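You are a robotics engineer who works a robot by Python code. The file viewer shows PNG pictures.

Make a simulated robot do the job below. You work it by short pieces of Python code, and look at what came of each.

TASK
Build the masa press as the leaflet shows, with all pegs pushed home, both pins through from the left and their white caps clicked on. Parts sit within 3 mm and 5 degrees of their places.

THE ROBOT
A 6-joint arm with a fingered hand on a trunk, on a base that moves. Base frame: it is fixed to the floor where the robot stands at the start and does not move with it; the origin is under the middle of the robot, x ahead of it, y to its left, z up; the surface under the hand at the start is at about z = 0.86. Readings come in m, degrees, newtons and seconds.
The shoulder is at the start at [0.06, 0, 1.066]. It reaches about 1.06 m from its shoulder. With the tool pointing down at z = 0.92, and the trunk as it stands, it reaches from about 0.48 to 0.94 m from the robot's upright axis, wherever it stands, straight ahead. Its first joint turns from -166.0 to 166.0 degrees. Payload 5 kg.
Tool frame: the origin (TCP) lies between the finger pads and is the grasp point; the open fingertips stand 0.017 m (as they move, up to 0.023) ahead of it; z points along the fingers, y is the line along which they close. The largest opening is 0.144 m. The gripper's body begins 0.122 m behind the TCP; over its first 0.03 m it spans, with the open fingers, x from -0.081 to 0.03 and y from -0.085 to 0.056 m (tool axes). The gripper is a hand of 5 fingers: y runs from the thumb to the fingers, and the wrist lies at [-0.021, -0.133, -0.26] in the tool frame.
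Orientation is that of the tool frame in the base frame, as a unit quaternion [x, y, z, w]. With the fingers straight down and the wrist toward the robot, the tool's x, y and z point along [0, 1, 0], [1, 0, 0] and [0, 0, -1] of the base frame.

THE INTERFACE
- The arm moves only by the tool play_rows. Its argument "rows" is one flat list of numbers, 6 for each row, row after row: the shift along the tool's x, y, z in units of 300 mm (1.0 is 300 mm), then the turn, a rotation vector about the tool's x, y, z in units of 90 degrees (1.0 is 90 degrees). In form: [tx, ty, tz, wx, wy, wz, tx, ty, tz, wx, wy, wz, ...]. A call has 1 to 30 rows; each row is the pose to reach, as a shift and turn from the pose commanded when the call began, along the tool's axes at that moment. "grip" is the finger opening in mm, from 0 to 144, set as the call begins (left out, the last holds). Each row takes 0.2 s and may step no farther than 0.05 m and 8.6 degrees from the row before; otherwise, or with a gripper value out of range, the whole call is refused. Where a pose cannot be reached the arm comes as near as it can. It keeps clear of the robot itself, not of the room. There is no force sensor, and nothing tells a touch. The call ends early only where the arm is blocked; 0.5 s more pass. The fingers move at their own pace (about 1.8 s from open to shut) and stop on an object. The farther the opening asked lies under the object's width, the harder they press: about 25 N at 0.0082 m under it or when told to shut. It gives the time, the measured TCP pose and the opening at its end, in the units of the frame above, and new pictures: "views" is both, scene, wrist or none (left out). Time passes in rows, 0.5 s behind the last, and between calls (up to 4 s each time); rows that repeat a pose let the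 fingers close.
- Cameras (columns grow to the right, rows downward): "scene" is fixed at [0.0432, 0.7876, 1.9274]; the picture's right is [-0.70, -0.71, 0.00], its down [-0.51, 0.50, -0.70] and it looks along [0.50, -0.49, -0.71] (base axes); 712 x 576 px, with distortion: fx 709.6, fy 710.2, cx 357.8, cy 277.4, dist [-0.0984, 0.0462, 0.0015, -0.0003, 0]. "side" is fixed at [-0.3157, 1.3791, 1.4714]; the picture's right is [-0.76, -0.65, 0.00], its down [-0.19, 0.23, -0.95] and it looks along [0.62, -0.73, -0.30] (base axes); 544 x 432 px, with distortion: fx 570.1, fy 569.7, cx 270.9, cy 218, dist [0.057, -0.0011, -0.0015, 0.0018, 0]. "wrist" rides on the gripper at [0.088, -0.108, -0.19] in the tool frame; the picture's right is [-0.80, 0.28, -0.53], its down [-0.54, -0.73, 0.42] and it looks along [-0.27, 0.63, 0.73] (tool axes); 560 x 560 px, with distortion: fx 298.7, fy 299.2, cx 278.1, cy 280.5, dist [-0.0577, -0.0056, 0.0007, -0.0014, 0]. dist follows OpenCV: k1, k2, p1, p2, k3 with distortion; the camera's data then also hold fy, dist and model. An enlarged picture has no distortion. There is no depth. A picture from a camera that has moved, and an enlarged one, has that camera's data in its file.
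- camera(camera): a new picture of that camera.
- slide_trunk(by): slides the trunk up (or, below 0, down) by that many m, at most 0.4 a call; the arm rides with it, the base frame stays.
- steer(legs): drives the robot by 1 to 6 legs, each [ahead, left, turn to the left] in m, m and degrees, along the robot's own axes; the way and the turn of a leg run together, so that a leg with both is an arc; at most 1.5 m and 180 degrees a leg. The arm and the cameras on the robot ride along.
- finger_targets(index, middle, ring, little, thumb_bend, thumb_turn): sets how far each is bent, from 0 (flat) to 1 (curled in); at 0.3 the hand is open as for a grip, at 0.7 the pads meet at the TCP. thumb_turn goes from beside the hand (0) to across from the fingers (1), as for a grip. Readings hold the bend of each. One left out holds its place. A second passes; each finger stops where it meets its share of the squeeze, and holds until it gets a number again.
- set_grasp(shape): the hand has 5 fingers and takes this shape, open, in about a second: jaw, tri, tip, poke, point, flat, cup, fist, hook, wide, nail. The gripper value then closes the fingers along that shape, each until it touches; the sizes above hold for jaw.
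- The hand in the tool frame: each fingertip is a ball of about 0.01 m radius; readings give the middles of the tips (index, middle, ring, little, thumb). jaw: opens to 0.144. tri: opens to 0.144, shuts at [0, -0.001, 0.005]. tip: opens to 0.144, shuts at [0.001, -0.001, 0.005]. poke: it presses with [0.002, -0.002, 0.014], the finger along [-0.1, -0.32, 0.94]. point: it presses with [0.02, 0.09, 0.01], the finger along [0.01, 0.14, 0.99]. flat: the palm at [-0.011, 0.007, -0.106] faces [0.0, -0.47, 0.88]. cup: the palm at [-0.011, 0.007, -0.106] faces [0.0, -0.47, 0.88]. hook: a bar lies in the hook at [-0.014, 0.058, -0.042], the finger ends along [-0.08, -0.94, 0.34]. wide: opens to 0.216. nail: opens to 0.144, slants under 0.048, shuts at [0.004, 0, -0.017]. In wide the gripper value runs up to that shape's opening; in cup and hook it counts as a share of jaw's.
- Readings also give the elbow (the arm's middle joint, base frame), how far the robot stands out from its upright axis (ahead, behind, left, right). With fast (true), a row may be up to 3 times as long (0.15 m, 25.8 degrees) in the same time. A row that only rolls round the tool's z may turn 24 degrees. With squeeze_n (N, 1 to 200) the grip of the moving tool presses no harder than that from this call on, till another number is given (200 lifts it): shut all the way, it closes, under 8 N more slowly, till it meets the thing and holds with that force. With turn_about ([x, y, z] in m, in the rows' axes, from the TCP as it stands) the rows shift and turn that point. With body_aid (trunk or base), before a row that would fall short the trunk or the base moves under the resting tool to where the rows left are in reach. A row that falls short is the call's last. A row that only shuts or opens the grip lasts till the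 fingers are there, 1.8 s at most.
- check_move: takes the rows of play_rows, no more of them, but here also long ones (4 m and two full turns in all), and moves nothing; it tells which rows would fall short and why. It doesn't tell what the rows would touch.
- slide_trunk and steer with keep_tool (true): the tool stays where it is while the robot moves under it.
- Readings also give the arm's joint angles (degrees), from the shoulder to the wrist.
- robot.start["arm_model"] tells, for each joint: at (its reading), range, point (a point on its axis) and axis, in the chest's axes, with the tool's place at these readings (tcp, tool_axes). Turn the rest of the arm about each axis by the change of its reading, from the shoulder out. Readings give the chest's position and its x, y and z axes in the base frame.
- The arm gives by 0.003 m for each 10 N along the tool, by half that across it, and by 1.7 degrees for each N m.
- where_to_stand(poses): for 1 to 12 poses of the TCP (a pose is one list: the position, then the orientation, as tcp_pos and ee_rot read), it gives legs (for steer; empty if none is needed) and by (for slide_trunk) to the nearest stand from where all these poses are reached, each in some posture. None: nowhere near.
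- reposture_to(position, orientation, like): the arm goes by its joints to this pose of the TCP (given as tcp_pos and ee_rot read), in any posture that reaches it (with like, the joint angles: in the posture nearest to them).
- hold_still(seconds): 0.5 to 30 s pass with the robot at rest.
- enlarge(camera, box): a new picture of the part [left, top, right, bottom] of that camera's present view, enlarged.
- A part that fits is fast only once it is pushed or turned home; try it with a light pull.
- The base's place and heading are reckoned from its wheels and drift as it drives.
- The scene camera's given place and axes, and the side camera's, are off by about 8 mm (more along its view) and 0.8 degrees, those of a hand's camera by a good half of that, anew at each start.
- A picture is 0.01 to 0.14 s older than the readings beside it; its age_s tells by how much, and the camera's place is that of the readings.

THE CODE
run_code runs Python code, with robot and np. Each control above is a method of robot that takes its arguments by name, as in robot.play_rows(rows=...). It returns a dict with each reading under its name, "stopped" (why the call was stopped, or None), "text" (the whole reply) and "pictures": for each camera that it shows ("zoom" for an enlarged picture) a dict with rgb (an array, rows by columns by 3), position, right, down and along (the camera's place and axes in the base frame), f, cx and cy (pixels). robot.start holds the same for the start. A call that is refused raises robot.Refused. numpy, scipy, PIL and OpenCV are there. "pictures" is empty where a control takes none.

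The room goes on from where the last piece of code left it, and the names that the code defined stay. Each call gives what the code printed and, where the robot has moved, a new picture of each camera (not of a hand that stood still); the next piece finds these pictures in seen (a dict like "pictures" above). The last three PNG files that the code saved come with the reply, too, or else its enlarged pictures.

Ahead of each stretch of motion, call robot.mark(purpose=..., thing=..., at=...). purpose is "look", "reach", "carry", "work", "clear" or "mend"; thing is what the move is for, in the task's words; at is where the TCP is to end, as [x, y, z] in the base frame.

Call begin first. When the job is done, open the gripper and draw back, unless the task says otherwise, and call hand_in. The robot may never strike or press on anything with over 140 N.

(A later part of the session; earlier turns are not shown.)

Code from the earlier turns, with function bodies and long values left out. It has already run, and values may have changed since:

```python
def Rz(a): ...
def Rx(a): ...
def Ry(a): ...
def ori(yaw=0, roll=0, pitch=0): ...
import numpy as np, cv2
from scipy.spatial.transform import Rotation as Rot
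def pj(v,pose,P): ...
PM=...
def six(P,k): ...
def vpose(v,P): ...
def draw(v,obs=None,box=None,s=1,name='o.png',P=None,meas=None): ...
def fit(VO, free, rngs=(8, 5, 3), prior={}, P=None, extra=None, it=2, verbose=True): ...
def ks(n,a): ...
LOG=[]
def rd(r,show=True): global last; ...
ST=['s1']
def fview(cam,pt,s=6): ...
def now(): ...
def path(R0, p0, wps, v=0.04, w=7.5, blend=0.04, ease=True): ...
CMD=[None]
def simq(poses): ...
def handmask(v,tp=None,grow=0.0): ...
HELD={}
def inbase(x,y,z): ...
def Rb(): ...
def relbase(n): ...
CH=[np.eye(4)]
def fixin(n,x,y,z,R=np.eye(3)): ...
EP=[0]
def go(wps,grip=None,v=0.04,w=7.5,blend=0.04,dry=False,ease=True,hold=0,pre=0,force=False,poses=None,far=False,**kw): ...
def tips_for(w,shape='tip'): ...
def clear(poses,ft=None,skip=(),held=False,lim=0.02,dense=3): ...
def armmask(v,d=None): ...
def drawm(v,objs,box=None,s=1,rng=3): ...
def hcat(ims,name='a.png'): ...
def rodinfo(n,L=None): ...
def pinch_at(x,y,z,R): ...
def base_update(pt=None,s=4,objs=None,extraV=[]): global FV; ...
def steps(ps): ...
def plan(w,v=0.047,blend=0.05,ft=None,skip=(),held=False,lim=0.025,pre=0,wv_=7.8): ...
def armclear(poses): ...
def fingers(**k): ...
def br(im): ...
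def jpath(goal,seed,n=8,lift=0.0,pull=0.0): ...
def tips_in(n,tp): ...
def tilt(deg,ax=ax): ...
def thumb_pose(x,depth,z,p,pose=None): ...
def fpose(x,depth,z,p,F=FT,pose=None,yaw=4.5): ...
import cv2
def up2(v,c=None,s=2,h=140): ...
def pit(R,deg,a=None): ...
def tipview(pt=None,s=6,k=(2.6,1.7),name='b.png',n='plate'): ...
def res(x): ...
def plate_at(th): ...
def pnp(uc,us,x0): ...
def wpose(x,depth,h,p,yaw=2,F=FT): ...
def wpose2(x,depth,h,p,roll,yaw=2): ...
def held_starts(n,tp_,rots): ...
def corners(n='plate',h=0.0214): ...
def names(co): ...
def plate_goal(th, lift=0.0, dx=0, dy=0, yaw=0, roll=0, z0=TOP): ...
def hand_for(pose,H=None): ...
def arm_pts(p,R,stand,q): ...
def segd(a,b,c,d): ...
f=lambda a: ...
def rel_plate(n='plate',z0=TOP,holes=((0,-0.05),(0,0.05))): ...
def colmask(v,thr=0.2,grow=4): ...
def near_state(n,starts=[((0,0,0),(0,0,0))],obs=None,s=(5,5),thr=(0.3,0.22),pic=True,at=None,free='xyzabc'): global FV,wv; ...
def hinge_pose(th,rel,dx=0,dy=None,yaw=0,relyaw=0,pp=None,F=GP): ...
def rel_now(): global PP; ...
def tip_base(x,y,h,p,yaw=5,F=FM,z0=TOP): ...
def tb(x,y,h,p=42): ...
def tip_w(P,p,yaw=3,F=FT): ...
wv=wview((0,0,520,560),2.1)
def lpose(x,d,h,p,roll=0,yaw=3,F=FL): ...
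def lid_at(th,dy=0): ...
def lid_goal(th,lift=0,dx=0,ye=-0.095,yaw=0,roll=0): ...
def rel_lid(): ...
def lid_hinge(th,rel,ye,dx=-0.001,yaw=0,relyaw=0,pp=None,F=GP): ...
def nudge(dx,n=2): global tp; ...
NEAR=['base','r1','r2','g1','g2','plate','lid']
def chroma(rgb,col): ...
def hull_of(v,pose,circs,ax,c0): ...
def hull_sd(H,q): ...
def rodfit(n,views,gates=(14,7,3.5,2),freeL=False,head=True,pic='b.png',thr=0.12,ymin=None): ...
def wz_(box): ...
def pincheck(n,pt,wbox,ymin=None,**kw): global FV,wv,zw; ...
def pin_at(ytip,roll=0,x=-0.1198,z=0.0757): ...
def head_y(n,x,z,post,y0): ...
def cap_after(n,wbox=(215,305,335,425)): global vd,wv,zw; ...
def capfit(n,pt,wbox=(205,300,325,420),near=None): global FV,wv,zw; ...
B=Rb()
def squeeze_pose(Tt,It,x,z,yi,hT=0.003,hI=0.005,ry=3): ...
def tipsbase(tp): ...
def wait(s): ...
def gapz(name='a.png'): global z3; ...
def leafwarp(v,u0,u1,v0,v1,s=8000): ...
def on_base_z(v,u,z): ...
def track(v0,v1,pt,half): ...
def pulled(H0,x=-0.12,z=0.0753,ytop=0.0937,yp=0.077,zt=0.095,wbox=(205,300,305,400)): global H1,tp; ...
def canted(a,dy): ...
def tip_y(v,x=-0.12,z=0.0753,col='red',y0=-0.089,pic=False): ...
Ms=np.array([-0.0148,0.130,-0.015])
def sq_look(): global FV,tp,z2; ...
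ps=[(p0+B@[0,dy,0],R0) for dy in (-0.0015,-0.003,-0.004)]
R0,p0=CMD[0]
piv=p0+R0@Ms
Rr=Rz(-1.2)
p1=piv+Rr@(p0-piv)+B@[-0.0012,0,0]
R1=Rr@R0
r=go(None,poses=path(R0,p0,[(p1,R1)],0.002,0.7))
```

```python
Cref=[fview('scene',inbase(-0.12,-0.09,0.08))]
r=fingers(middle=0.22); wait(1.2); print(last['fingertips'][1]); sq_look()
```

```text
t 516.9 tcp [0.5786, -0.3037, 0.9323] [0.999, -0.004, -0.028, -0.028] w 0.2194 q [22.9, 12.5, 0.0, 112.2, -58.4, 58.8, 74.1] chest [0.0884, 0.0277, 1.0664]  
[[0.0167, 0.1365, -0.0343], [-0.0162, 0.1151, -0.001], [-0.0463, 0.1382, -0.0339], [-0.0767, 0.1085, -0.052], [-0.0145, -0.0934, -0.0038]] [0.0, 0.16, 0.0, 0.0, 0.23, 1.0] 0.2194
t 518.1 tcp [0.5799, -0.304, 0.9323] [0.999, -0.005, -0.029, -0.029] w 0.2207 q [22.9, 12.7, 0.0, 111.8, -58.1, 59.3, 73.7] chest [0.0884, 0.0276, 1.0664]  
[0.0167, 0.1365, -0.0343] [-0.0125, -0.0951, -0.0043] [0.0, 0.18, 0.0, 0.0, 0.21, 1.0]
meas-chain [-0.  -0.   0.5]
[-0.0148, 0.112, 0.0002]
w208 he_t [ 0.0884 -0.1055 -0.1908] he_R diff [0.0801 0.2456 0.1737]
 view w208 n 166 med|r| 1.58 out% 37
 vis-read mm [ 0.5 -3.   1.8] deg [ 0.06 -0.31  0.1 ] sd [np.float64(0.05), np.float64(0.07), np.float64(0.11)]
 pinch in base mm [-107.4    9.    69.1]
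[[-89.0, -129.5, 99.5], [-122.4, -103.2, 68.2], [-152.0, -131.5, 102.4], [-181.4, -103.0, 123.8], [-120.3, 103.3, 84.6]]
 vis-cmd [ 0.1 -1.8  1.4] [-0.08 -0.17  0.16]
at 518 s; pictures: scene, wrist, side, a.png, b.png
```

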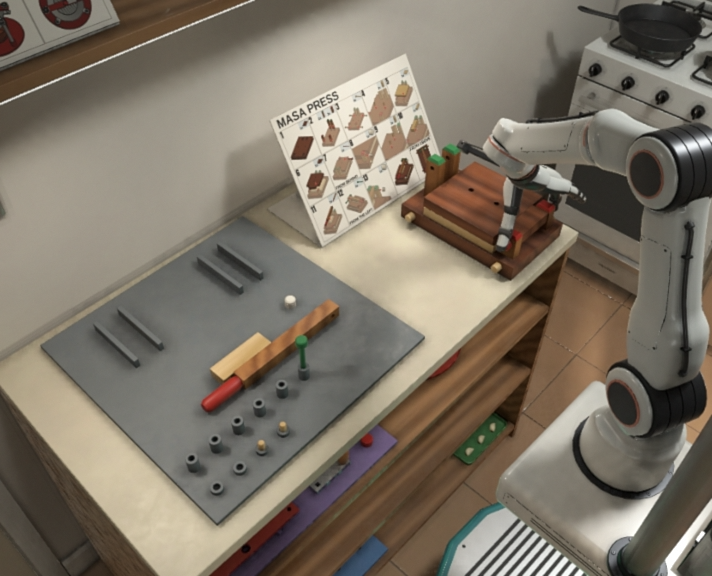

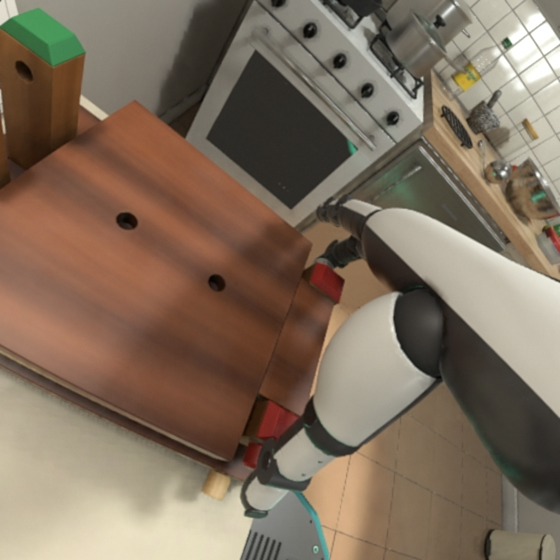

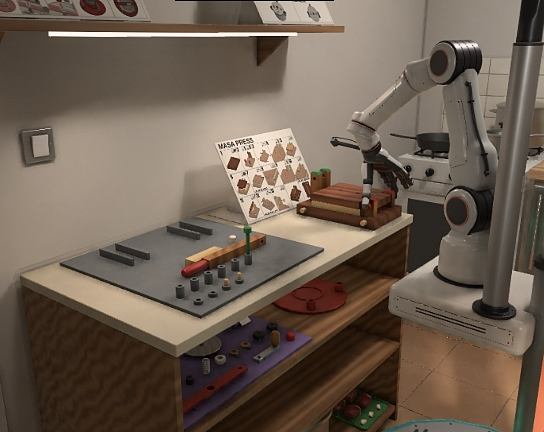

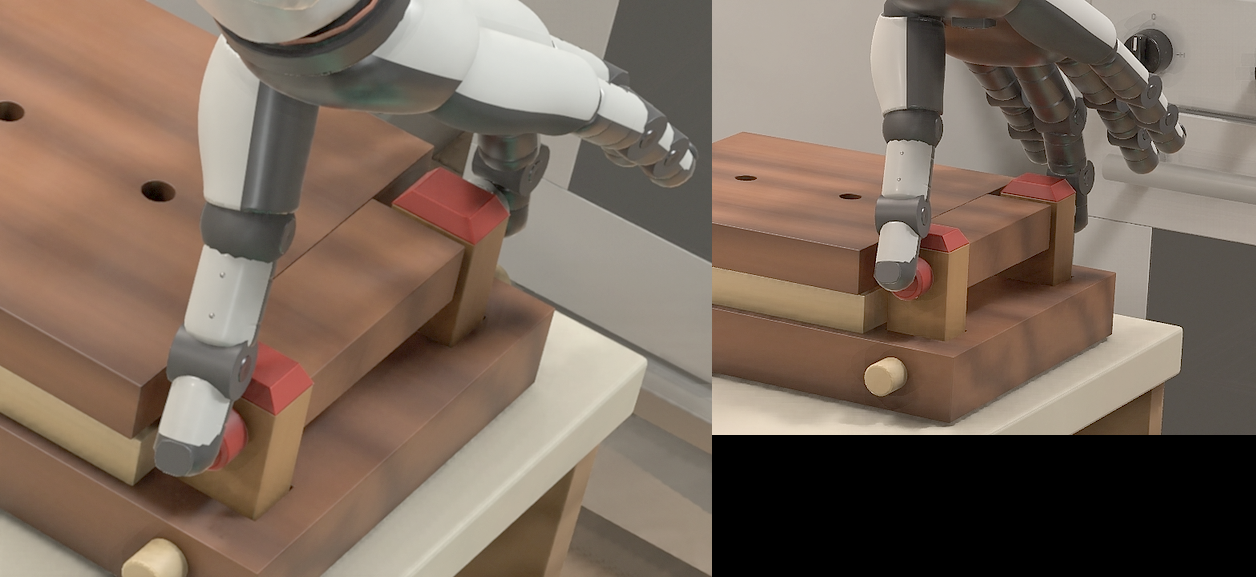

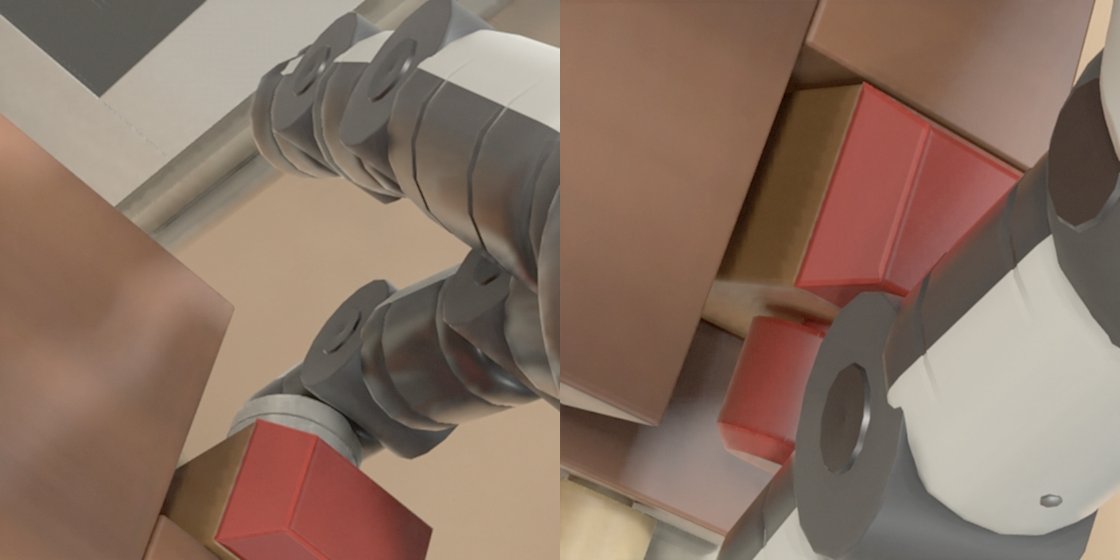

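```python
tp=near_state('lid',obs=['base','g1','g2','plate','table'],free='xyc',pic=False); HELD.clear(); rel_lid(); tipsbase(tp)
z3=wz_((228,405,298,475)); z4=wz_((300,240,360,300))
fit([(z3,['r2']),(z4,['r1'])],ks('r2','y')+ks('r1','y'),rngs=(8,5,3)); print((relbase('r2')[1]*1000).round(1),(relbase('r1')[1]*1000).round(1))
fixin('rpin',-0.12,0.0912,0.0753,Rx(-90)); fixin('cap1',-0.12,-0.0968,0.0752,Rx(90))
nm=lambda v:{k:x for k,x in v.items() if k!='mask'}
hcat([br(draw(nm(z3),['rpin','r2'],name=None)),br(draw(nm(z4),['cap1','r1'],name=None))],'a.png')
C1=fview('scene',inbase(-0.12,-0.09,0.08)); hcat([br(Cref[0]['rgb']),br(C1['rgb'])],'b.png')
```

```text
w209 he_t [ 0.0884 -0.1055 -0.1908] he_R diff [0.0801 0.2456 0.1737]
 view w209 n 58 med|r| 1.18 out% 31
 vis-read mm [-1.2 -1.3  0.3] deg [-0.26 -0.14 -0.1 ] sd [np.float64(0.13), np.float64(0.1), np.float64(0.23)]
 view w209 n 29 med|r| 1.31 out% 14
 view side252 n 93 med|r| 0.37 out% 0
 view scene252 n 97 med|r| 0.33 out% 0
 t [ 0.7293 -0.2902  0.9176] rot [ 0.06 -0.01  2.01] z [-0.0002 -0.001   1.    ]
tips in board frame [[-92.1, -127.6, 36.0], [-125.5, -101.5, 4.6], [-155.0, -129.5, 39.1], [-184.3, -100.9, 60.4], [-123.1, 105.1, 19.6]]
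held lid t [0.1112 0.0109 0.0028] axes [[0.998, 0.001, -0.057], [0.003, -0.999, 0.051], [-0.057, -0.051, -0.997]]
yaw -0.13 roll -0.02 tilt 0.06 | FF [-93.9 -95.   -0. ] BF [ 96.1 -95.4   0. ] FN [-93.5  95.    0.2] BN [96.5 94.6  0.2] holes [array([-119.1,  -51.9,    0. ]), array([-118.9,   52.1,    0.1])]
 tab hole R [-119.1  -52.    12.8] L [-118.9   52.    12.9] | tab right top [-118.8  -52.    25.4] left bottom [-118.6   52.1    0.1] centre [ 1.3 -0.2  0.1]
[[-91.1, -127.7, 98.7], [-124.5, -101.4, 67.4], [-154.0, -129.4, 101.8], [-183.3, -100.7, 123.2], [-121.6, 105.2, 82.6]]
 view w209 n 4 med|r| 1.01 out% 0
[-120.1   64.8   10. ] [-120.   -66.3   10. ]
at 518 s; pictures: a.png, b.png
```

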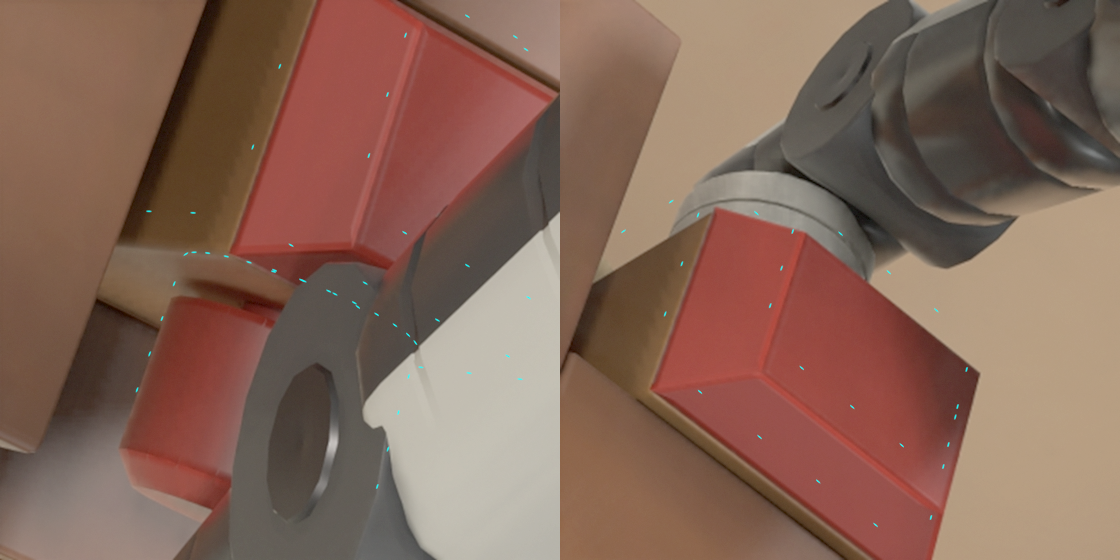

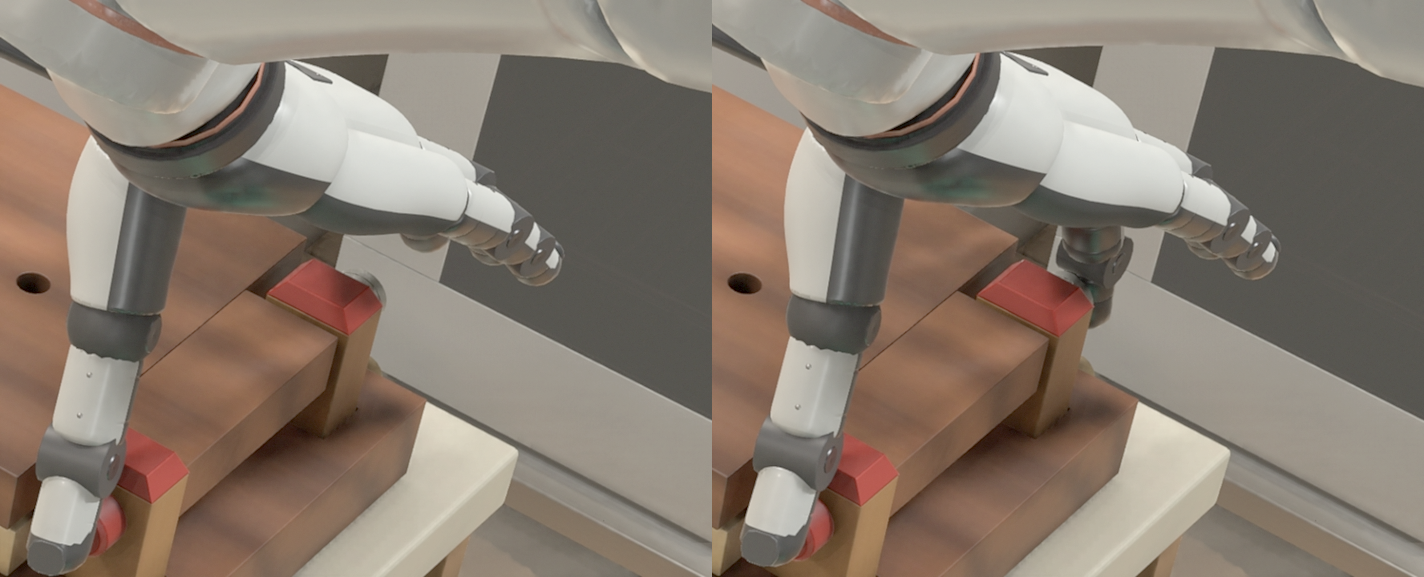

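```python
print('cam',(B.T@(vpose(z3,PM)[1]-inbase(0,0,0))*1000).round(0))
for nm_,u,z in [('inner',(173,298),0.068),('outer',(121,449),0.068),('chamf',(131,485),0.069),('post shoulder',(231,250),0.0907),('shaft at post',(247,301),0.072),('post foot',(98,300),0.0404)]: print(nm_,on_base_z(z3,u,z))
FV=[fview(c,inbase(-0.10,0,0.07),6) for c in ('scene','side')]
for v in FV: v.update(rd=last); handmask(v,tp,grow=-0.002)
o=six(PM,'base').copy(); fit([(v,['base','plate']) for v in FV],ks('base','xy'),rngs=(5,3)); print('base',((six(PM,'base')-o)*1000).round(1)[:2])
for v in FV: v['mask']*=0
fit([(v,['r1','r2']) for v in FV],ks('r1','y')+ks('r2','y'),rngs=(6,4,3)); 
for n in ('r1','r2'): R_,t_=relbase(n); print(n,((t_+R_[:,2]*0.0657)*1000).round(1))
hcat([br(drawm(v,['r1','r2','base'])) for v in FV],'a.png')
```

```text
cam [ -5. 111. 267.]
inner [-112.    80.2   68. ]
outer [-112.1   92.1   68. ]
chamf [-113.6   94.3   69. ]
post shoulder [-103.4   78.8   90.7]
shaft at post [-116.9   78.4   72. ]
post foot [-119.    79.    40.4]
 view scene252 n 55 med|r| 0.69 out% 5
 view side252 n 70 med|r| 0.53 out% 0
base [-0.5  0.2]
 view scene252 n 59 med|r| 0.81 out% 10
 view side252 n 62 med|r| 1.15 out% 11
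r1 [-120.2  -63.7   75.7]
r2 [-120.    65.6   75.7]
at 518 s; pictures: a.png
```

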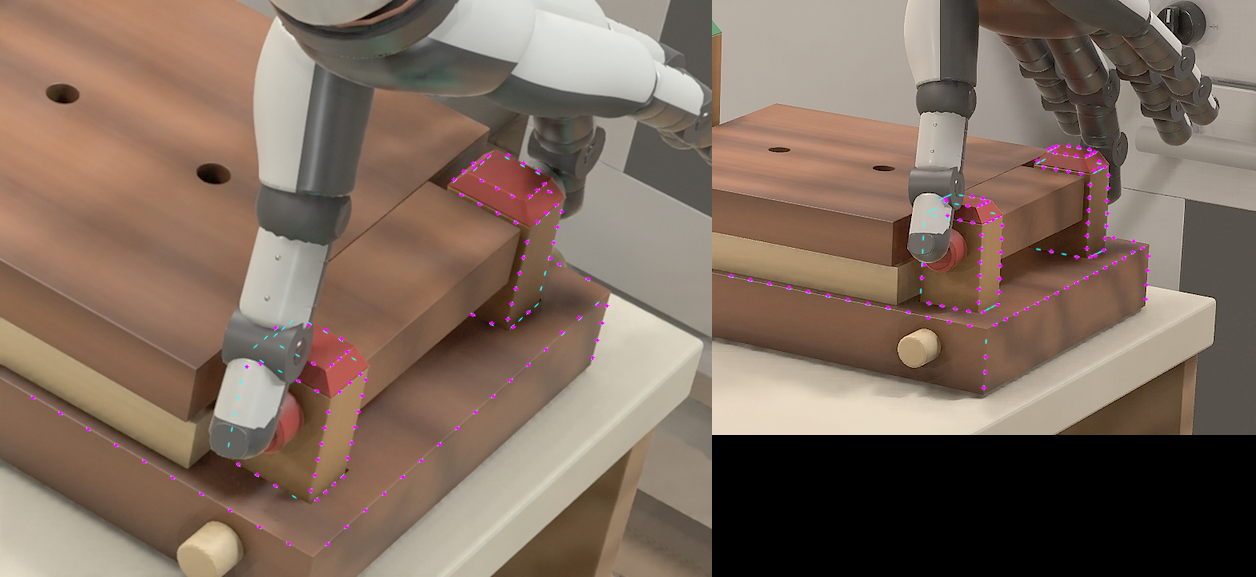

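```python
import inspect
print(last['text'])
sq_look()
```

```text
clock: 518.1
tcp_pos: [0.5799, -0.304, 0.9323]
ee_rot: [0.999, -0.005, -0.029, -0.029]
width: 0.2207
shape: fingers
bend: [0.0, 0.18, 0.0, 0.0, 0.21, 1.0]
fingertips: [[0.0167, 0.1365, -0.0343], [-0.0148, 0.112, 0.0002], [-0.0463, 0.1382, -0.0339], [-0.0767, 0.1085, -0.052], [-0.0125, -0.0951, -0.0043]]
joint angles: [22.9, 12.7, 0.0, 111.8, -58.1, 59.3, 73.7]
elbow: [0.2472, -0.028, 1.4014]
trunk travel left (down, up): [-0.475, 0.115]
robot x, y, heading: [0.089, 0.0268, -3.3]
stands out: [0.623, 0.319, 0.319, 0.459]
chest position: [0.0884, 0.0276, 1.0664]
chest axes: [[0.9983, -0.0576, -0.0007], [0.0576, 0.9983, 0.0006], [0.0007, -0.0007, 1.0]]
w210 he_t [ 0.0884 -0.1055 -0.1908] he_R diff [0.0801 0.2456 0.1737]
 view w210 n 171 med|r| 1.15 out% 23
 vis-read mm [ 0.6 -1.7  2. ] deg [ 0.17 -0.05 -0.41] sd [np.float64(0.04), np.float64(0.06), np.float64(0.1)]
 pinch in base mm [-106.7   10.    69.3]
[[-89.4, -128.6, 99.4], [-122.7, -102.0, 68.3], [-152.3, -130.1, 102.6], [-181.4, -101.4, 124.1], [-118.7, 104.5, 85.0]]
 vis-cmd [ 0.3 -0.4  1.6] [ 0.04  0.09 -0.35]
at 518 s; pictures: a.png, b.png
```

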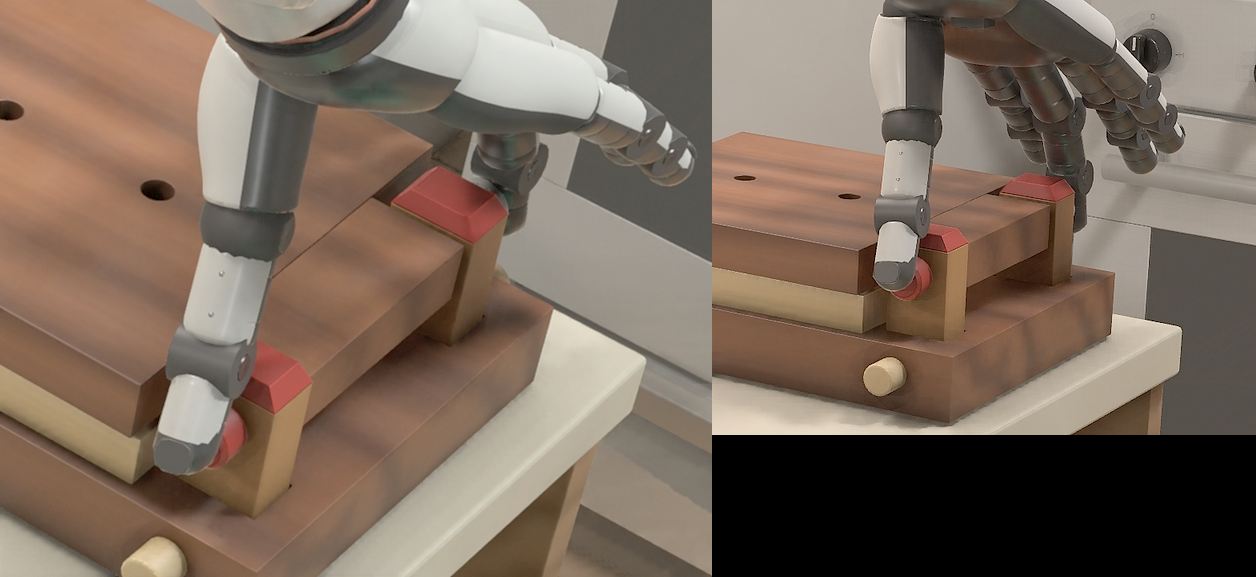

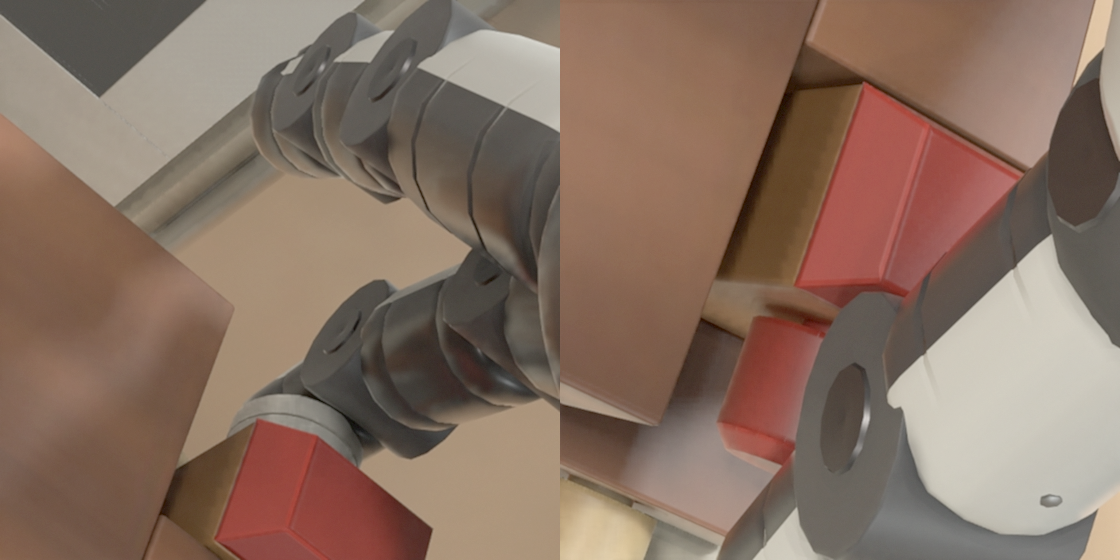

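```python
robot.mark(purpose='clear',thing='white cap on the red pin: let go',at=[float(x) for x in CMD[0][1]])
r=fingers(middle=0.03)
sq_look()
```

```text
t 519.4 tcp [0.5802, -0.303, 0.9325] [0.999, -0.008, -0.028, -0.029] w 0.2182 q [22.8, 12.7, 0.0, 111.9, -58.1, 59.4, 74.0] chest [0.0885, 0.028, 1.0663]  
[[0.0167, 0.1365, -0.0343], [-0.0149, 0.1452, -0.0203], [-0.0463, 0.1382, -0.0339], [-0.0767, 0.1085, -0.052], [-0.0191, -0.0922, -0.0041]] [0.0, 0.03, 0.0, 0.0, 0.25, 1.0] 0.2182
w211 he_t [ 0.0882 -0.1068 -0.1894] he_R diff [0.0757 0.1121 0.0457]
 view w211 n 193 med|r| 0.67 out% 9
 vis-read mm [ 0.5 -1.5  0.1] deg [ 0.33  0.08 -0.11] sd [np.float64(0.04), np.float64(0.05), np.float64(0.09)]
 pinch in base mm [-106.6   11.3   67.6]
[[-89.4, -127.5, 97.3], [-121.8, -135.2, 84.7], [-152.3, -128.9, 100.5], [-181.3, -100.3, 122.2], [-125.1, 102.8, 83.6]]
 vis-cmd [ 0.5  0.8 -0.1] [ 0.2   0.11 -0.39]
at 519 s; pictures: scene, wrist, side, a.png, b.png
```

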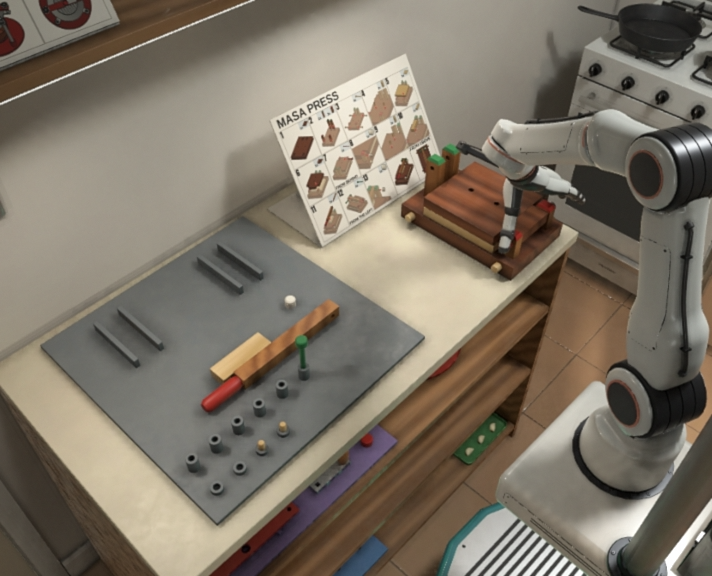

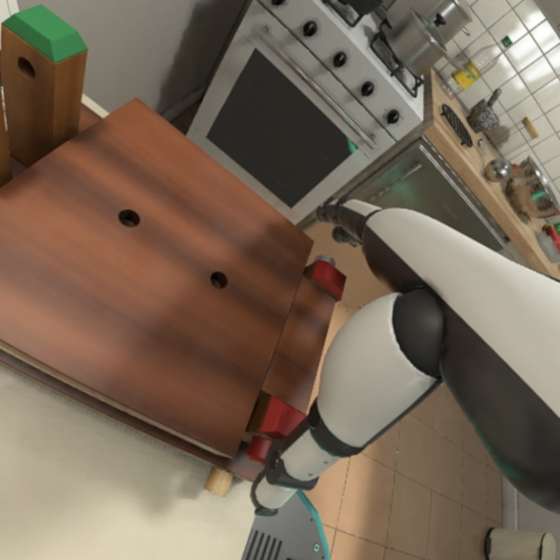

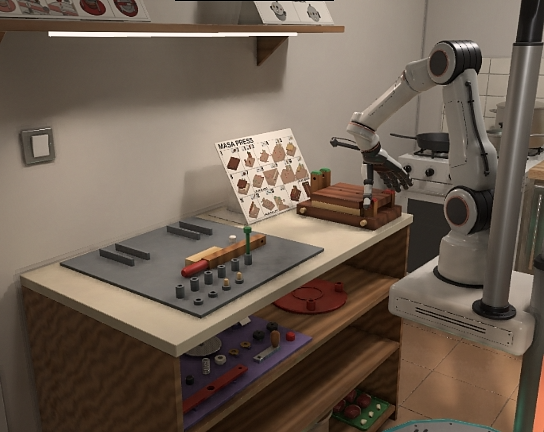

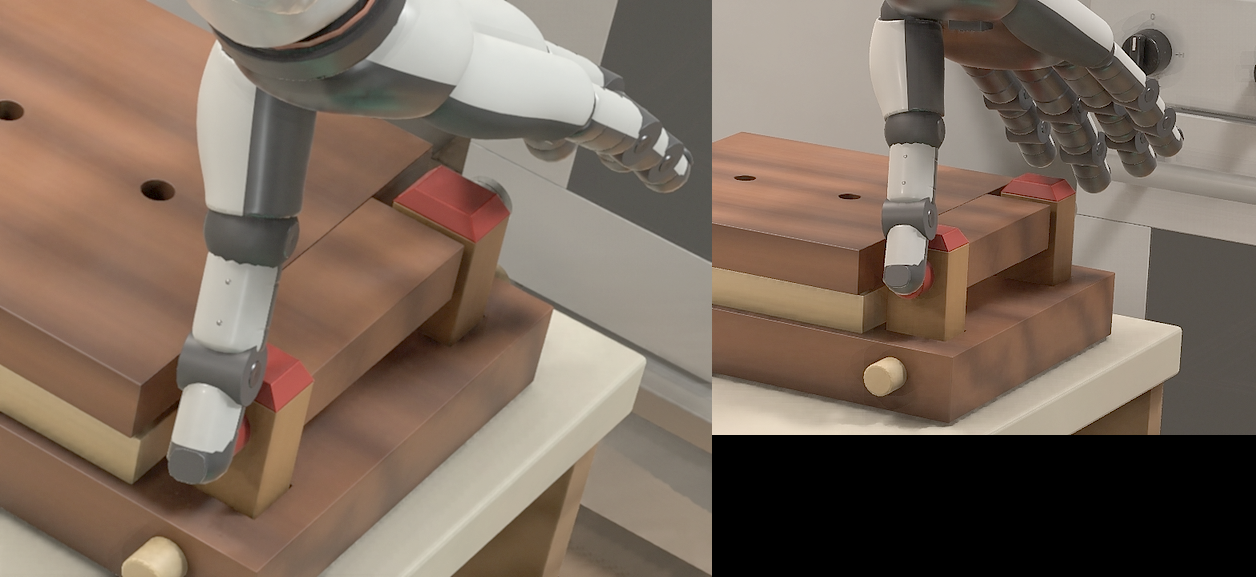

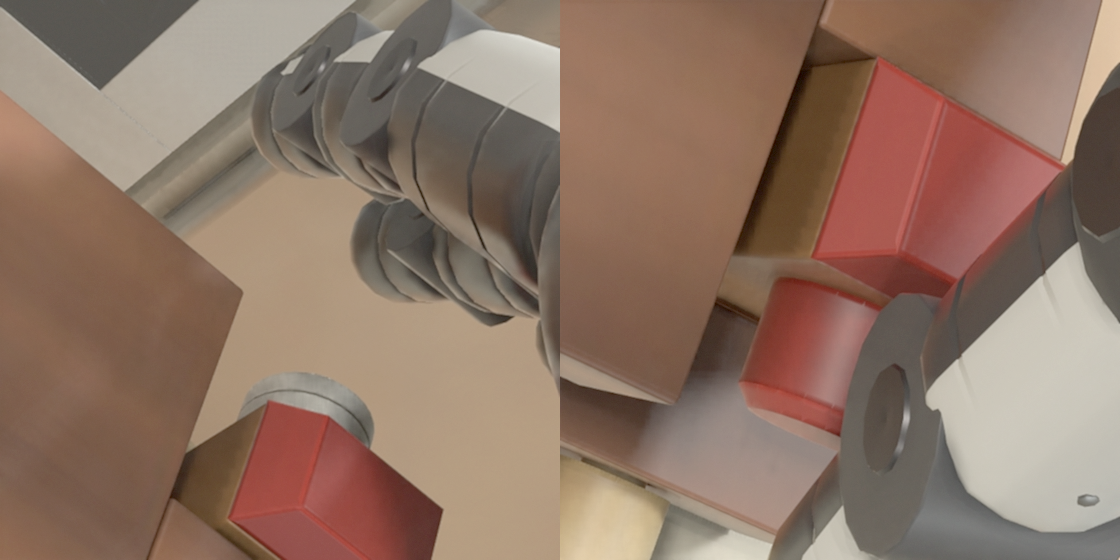

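```python
base_update()
FV=[fview(c,inbase(-0.12,0,0.09),6) for c in ('scene','side')]
for v in FV: v.update(rd=last); handmask(v,now(),grow=0.002); armmask(v)
z1=wz_((285,215,365,295)); z1.update(col=False); z2=wz_((225,385,315,475))
obs=NEAR+['leaf','mat','lever']
fit([(wv,NEAR),(z1,NEAR),(z2,NEAR)]+[(v,NEAR) for v in FV],ks(wv['id'],'xyzabc')+ks('r1','ya')+ks('r2','ya'),rngs=(4,3,2),prior={'r1.y':(-0.065,0.0004),'r2.y':(0.065,0.0004)})
for n in ('r1','r2'):
    R,t=relbase(n); print(n,(t*1000).round(1),'at hole',((t+R[:,2]*0.0657)*1000).round(1))
fit([(z1,['cap1']),(FV[0],['cap1'])],ks('cap1','y'),rngs=(5,3,2)); rodinfo('cap1')
z2.update(col=True); fit([(z2,['rpin'])],ks('rpin','y'),rngs=(5,3,2)); rodinfo('rpin')
hcat([br(drawm(z1,['cap1','r1','lid'])),br(drawm(z2,['rpin','r2','lid']))],'a.png')
```

```text
view scene253 n 328 med|r| 0.46 out% 4
 view side253 n 355 med|r| 0.34 out% 2
 base moved mm [ 0.4 -0.4] deg 0.1 now [ 0.7279 -0.2903  0.8547] 2.24
 view w211 n 98 med|r| 1.06 out% 10
 view scene253 n 147 med|r| 0.85 out% 2
 view side253 n 195 med|r| 0.48 out% 0
r1 [-120.  -66.   10.] at hole [-120.2  -64.7   75.7]
r2 [-120.1   65.5   10. ] at hole [-120.    64.7   75.7]
 view w211 n 1 med|r| 1.87 out% 0
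  cap1 top mm [-120.   -96.8   75.2] tip [-120.   -77.2   75.2] axis [ 0. -1.  0.]
 view w211 n 2 med|r| 0.04 out% 0
  rpin top mm [-120.    91.2   75.3] tip [-120.   -90.8   75.3] axis [-0.  1.  0.]
at 519 s; pictures: a.png
```

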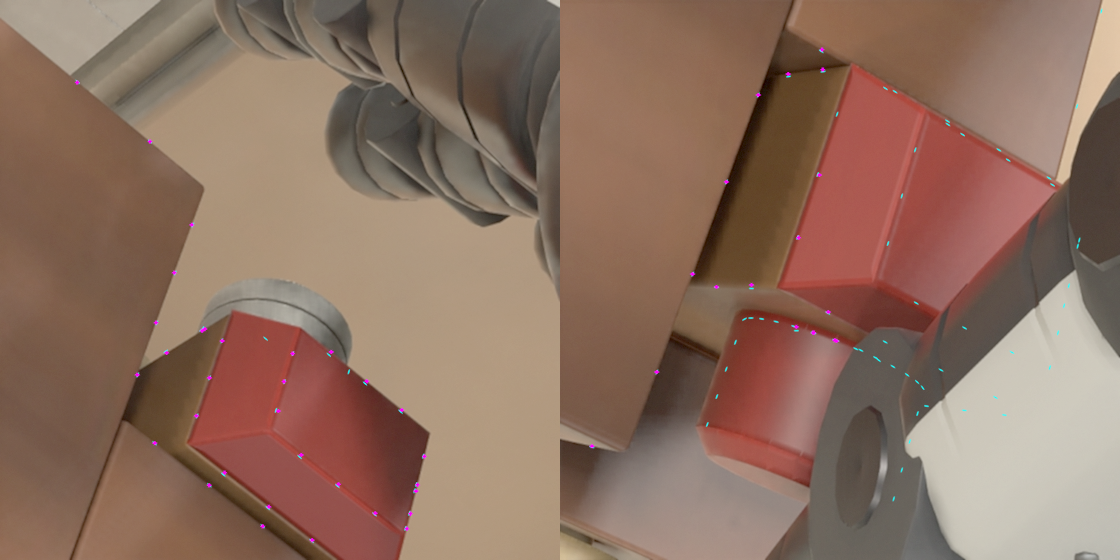

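```python
def rings(v,specs,x=-0.12,z=0.0753,k=2,half=110,ctr=None):
    pose=vpose(v,PM); th=np.linspace(0,2*np.pi,60); u=pj(v,pose,np.array([inbase(x,ctr if ctr is not None else specs[0][0],z)]))[0][0].astype(int)
    l,t=max(u[0]-half,0),max(u[1]-half,0); im=cv2.resize(br(v['rgb'])[t:t+2*half,l:l+2*half].copy(),None,fx=k,fy=k,interpolation=cv2.INTER_CUBIC)
    for (y,r),c in zip(specs,[(0,255,255),(255,255,0),(0,255,0),(255,0,255),(0,0,255)]):
        U=pj(v,pose,np.array([inbase(x+r*np.cos(a),y,z+r*np.sin(a)) for a in th]))[0]
        for q in U: cv2.circle(im,tuple(np.int32(((q-[l,t]+0.5)*k-0.5)*16)),14,c,-1,cv2.LINE_AA,4)
    return im
hcat([rings(z1,[(-0.0968,0.0109),(-0.0998,0.0109)],k=3,half=100),rings(FV[0],[(-0.0968,0.0109),(-0.0998,0.0109)],k=6,half=50)],'a.png')
hcat([rings(z2,[(0.0765,0.0108),(0.0890,0.0108),(0.0905,0.0093)],k=2,half=150)],'b.png')
```

```text
at 519 s; pictures: a.png, b.png
```

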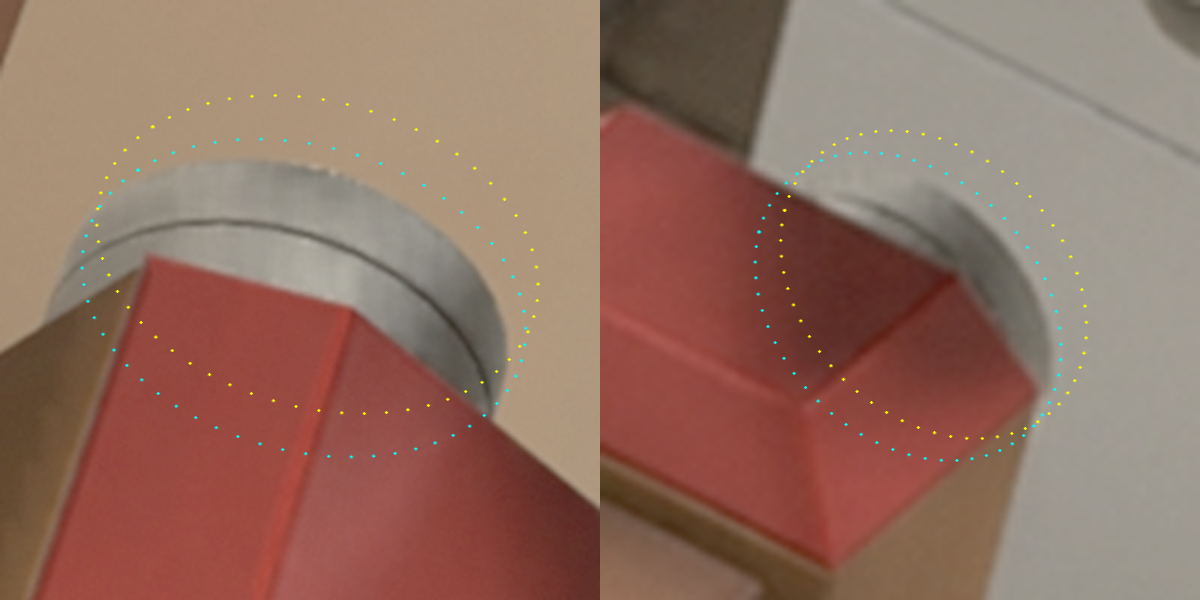

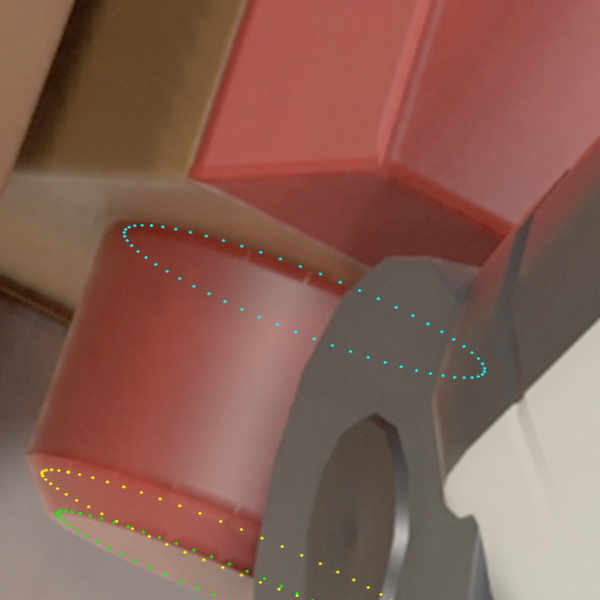

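```python
B=Rb(); PM['rpin.y']=0.0904; PM['cap1.y']=-0.0967
R0,p0=CMD[0]
Rc=B@Ry(-50)@ori(0,40); pc,_=pinch_at(-0.1203,-0.092,0.075,Rc); print(pc,Rc[:,2],Rc[:,1])
from scipy.spatial.transform import Slerp
Rm=Slerp([0,1],Rot.from_matrix([R0,Rc]))(0.25).as_matrix()
w=[(p0+B@[0,0.007,0.004],R0),(p0+B@[0,0.008,0.045],R0),(p0+B@[-0.02,-0.02,0.10],Rm)]
ps=plan(w,v=0.03,blend=0.008)
print([(B.T@(a-p0)*1000).round(1).tolist() for a,b in ps])
```

```text
[ 0.6088 -0.3907  0.9319] [ 0.5612  0.6653 -0.4924] [0.6423 0.0252 0.766 ]
n 8 maxstep 21.0 6.7 | rows 8 end q [ 39.  -8. 125. -18.  26.  31.] maxerr 0.0mm minsv 0.047 maxdq 13 elbow max 125 min 111
  [(7.6, 'rpin', 'thumbtip', 0), (15.2, 'r2', 'thumbtip', 0), (15.7, 'cap1', 'middletip', 0), (17.7, 'lid', 'thumbtip', 0), (19.1, 'r1', 'middletip', 0)]
[[-0.0, 6.1, 6.8], [0.0, 7.6, 28.0], [-1.5, 6.0, 49.0], [-5.8, -0.2, 61.0], [-10.2, -6.3, 73.0], [-14.5, -12.4, 85.0], [-18.3, -17.6, 95.2], [-20.0, -20.0, 100.0]]
at 519 s; pictures: none, as the robot has not moved
```

```python
ps=[(p0+B@[0,0.005,0.001],R0)]+ps
robot.mark(purpose='clear',thing='red pin and white cap: draw the hand off',at=[float(x) for x in ps[-1][0]])
r=go(None,poses=ps)
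r=rd(robot.set_grasp(shape='tip')); LOG[-1].update(chain=CH[0].copy(),st=ST[0],ep=EP[0]); print(r['fingertips'])
R1,p1=CMD[0]
pre_=pc-Rc[:,2]*0.035
Rm2=Slerp([0,1],Rot.from_matrix([R1,Rc]))(0.7).as_matrix()
w=[(pc-Rc[:,2]*0.07+[0,0,0.03],Rm2),(pre_,Rc)]
ps=plan(w,ft=tips_for(0.029),blend=0.03)
ps_=plan(w,blend=0.03)
base_update()
head_y('rpin',-0.12,0.0753,'r2',0.089)
```

```text
rows 9 end q [ 39.  -8. 125. -18.  26.  31.] maxerr 0.0mm minsv 0.047 maxdq 13 elbow max 125 min 111
t 521.8 tcp [0.5594, -0.3232, 1.0324] [0.97, 0.206, 0.128, -0.004] w 0.2161 q [38.9, -8.4, 0.0, 125.0, -18.3, 25.7, 31.5] chest [0.088, 0.0281, 1.0664]  
 meas-aim mm [-0.6  1.9 -0.2] deg [-0.13 -0.06 -0.09] | meas-chain [-0.2  0.5  0.6] [-0.   -0.02 -0.04]
t 522.7 tcp [0.5595, -0.3234, 1.0325] [0.97, 0.205, 0.128, -0.004] w 0.1397 q [38.9, -8.4, 0.0, 125.0, -18.6, 25.8, 31.7] chest [0.088, 0.0281, 1.0664]  
[[0.0006, 0.0758, 0.0061], [-0.0124, -0.0055, -0.0657], [-0.0351, -0.0095, -0.0779], [-0.0525, -0.0123, -0.0858], [0.0009, -0.0836, 0.003]]
n 14 maxstep 16.0 7.3 | rows 14 end q [  72.   60.   71.   34.  132. -155.] maxerr 0.0mm minsv 0.036 maxdq 39 elbow max 127 min 71
  [(21.2, 'cap1', 'indextip', 13), (24.8, 'base', 'thumbtip', 13)]
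n 14 maxstep 16.0 7.3 | rows 14 end q [  72.   60.   71.   34.  132. -155.] maxerr 0.0mm minsv 0.036 maxdq 39 elbow max 127 min 71
  [(22.1, 'table', 'thumbtip', 13)]
 view scene255 n 363 med|r| 0.47 out% 2
 view side255 n 384 med|r| 0.37 out% 3
 base moved mm [0.1 0.1] deg -0.08 now [ 0.728  -0.2902  0.8547] 2.16
 view scene255 n 38 med|r| 0.51 out% 0
 view side255 n 36 med|r| 0.56 out% 0
 post [-120.1   65.3   10. ]
   scene head top 90.6 gap -0.5 0.185
   side head top 91.0 gap -0.1 0.202
at 523 s; pictures: scene, wrist, side, b.png
```

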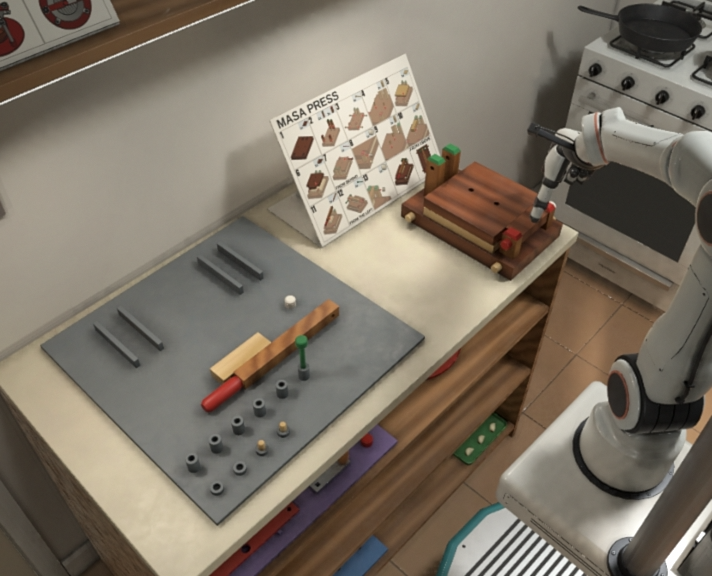

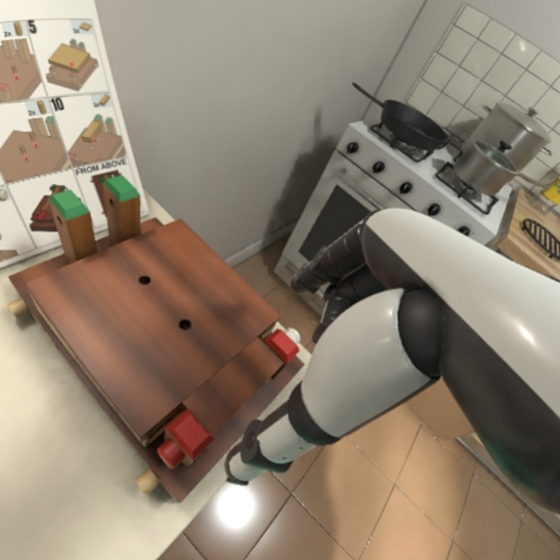

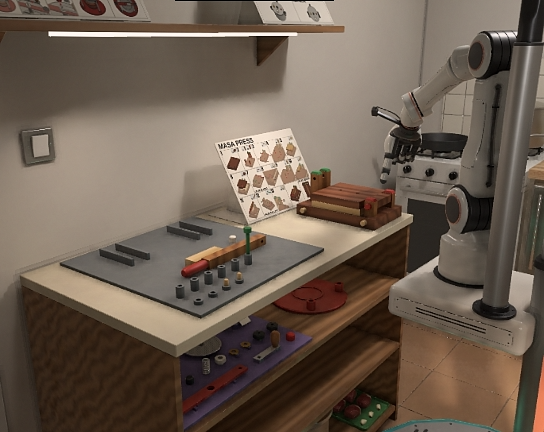

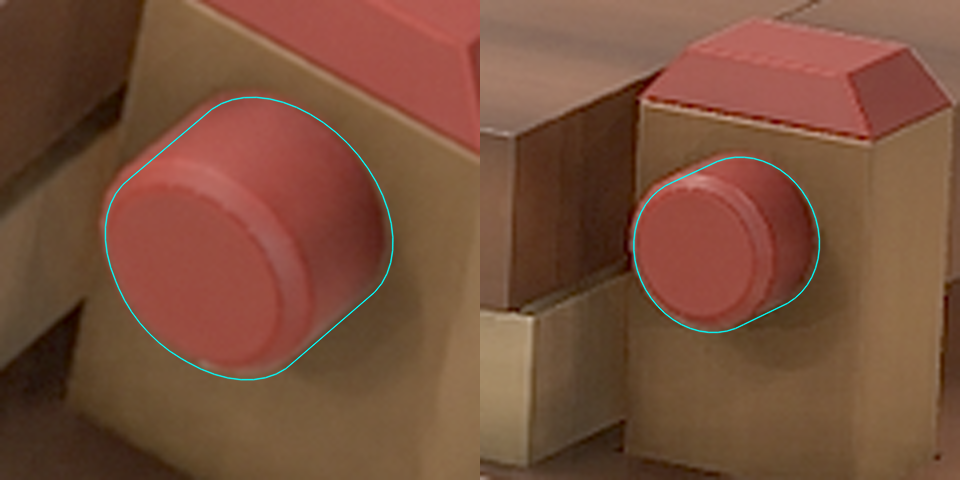

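```python
for n_ in (18,22):
    ps=jpath((pre_,Rc),[70.7,62.3,69.2,36.7,130.3,-154.4],n=n_)
    s_,a_=steps(ps); print(s_,a_); print(simq(ps)[0]); print(clear(ps,lim=0.04),clear(ps,ft=tips_for(0.029),lim=0.04),armclear(ps))
print(np.array([B.T@(a-inbase(0,0,0))*1000 for a,b in ps]).round(0))
```

```text
goal q [  72.   60.   71.   34.  132. -155.] 9.111239102732031e-07 0.10159670743806515
[28. 25. 21. 18. 14. 11.  8.  5.  4.  5.  7. 10. 13. 16. 19. 22. 25. 28.] [ 7.   7.   7.   7.   7.1  7.2  7.4  7.6  7.8  8.1  8.5  8.8  9.2  9.5  9.9 10.3 10.7 11.1]
rows 18 end q [  72.   60.   71.   34.  132. -155.] maxerr 0.0mm minsv 0.060 maxdq 11 elbow max 122 min 71
[(-26.8, 'base', 'indextip', 7), (-26.2, 'lid', 'index', 10), (-24.3, 'r1', 'ring', 12), (-17.4, 'cap1', 'ring', 13), (-15.6, 'rpin', 'middle', 11), (-12.6, 'plate', 'indextip', 12), (0.7, 'peg4', 'indextip', 7), (13.6, 'table', 'indextip', 7), (17.6, 'peg2', 'indextip', 10)] [(-24.3, 'r1', 'ring', 12), (-23.4, 'lid', 'middle', 11), (-17.3, 'cap1', 'ring', 13), (-15.6, 'rpin', 'middle', 11), (-2.6, 'base', 'little', 9), (1.0, 'plate', 'little', 13), (11.4, 'peg4', 'little', 11), (35.9, 'peg2', 'indextip', 10), (37.7, 'table', 'indextip', 8)] {}
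goal q [  72.   60.   71.   34.  132. -155.] 9.111239102732031e-07 0.10159670743806515
[23. 21. 19. 16. 14. 12. 10.  7.  5.  4.  3.  4.  5.  7.  9. 11. 13. 15. 17. 19. 21. 23.] [5.7 5.7 5.7 5.7 5.7 5.8 5.9 6.  6.1 6.3 6.4 6.6 6.8 7.1 7.3 7.6 7.8 8.1 8.3 8.6 8.8 9.1]
rows 22 end q [  72.   60.   71.   34.  132. -155.] maxerr 0.0mm minsv 0.058 maxdq 9 elbow max 122 min 71
[(-27.0, 'base', 'indextip', 9), (-26.1, 'lid', 'index', 12), (-23.9, 'r1', 'ring', 15), (-16.5, 'cap1', 'ring', 16), (-15.8, 'rpin', 'middle', 14), (-14.1, 'plate', 'indextip', 15), (0.8, 'peg4', 'indextip', 9), (13.4, 'table', 'indextip', 9), (17.4, 'peg2', 'indextip', 12)] [(-23.9, 'r1', 'ring', 15), (-23.7, 'lid', 'middle', 14), (-16.5, 'cap1', 'ring', 14), (-15.8, 'rpin', 'middle', 14), (-3.0, 'base', 'little', 12), (0.7, 'plate', 'little', 16), (10.9, 'peg4', 'little', 13), (35.8, 'peg2', 'indextip', 13), (37.5, 'table', 'little', 12)] {}
[[-140.  -14.  154.]
 [-152.  -16.  137.]
 [-163.  -16.  121.]
 [-172.  -14.  108.]
 [-180.  -10.   96.]
 [-185.   -6.   87.]
 [-189.   -2.   79.]
 [-191.    2.   73.]
 [-192.    5.   69.]
 [-191.    8.   66.]
 [-188.    8.   65.]
 [-184.    7.   64.]
 [-180.    5.   64.]
 [-175.   -0.   66.]
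 [-169.   -7.   67.]
 [-163.  -16.   70.]
 [-157.  -27.   73.]
 [-152.  -41.   76.]
 [-147.  -57.   80.]
 [-144.  -75.   84.]
 [-143.  -96.   89.]
 [-144. -118.   94.]]
at 523 s; pictures: none, as the robot has not moved
```

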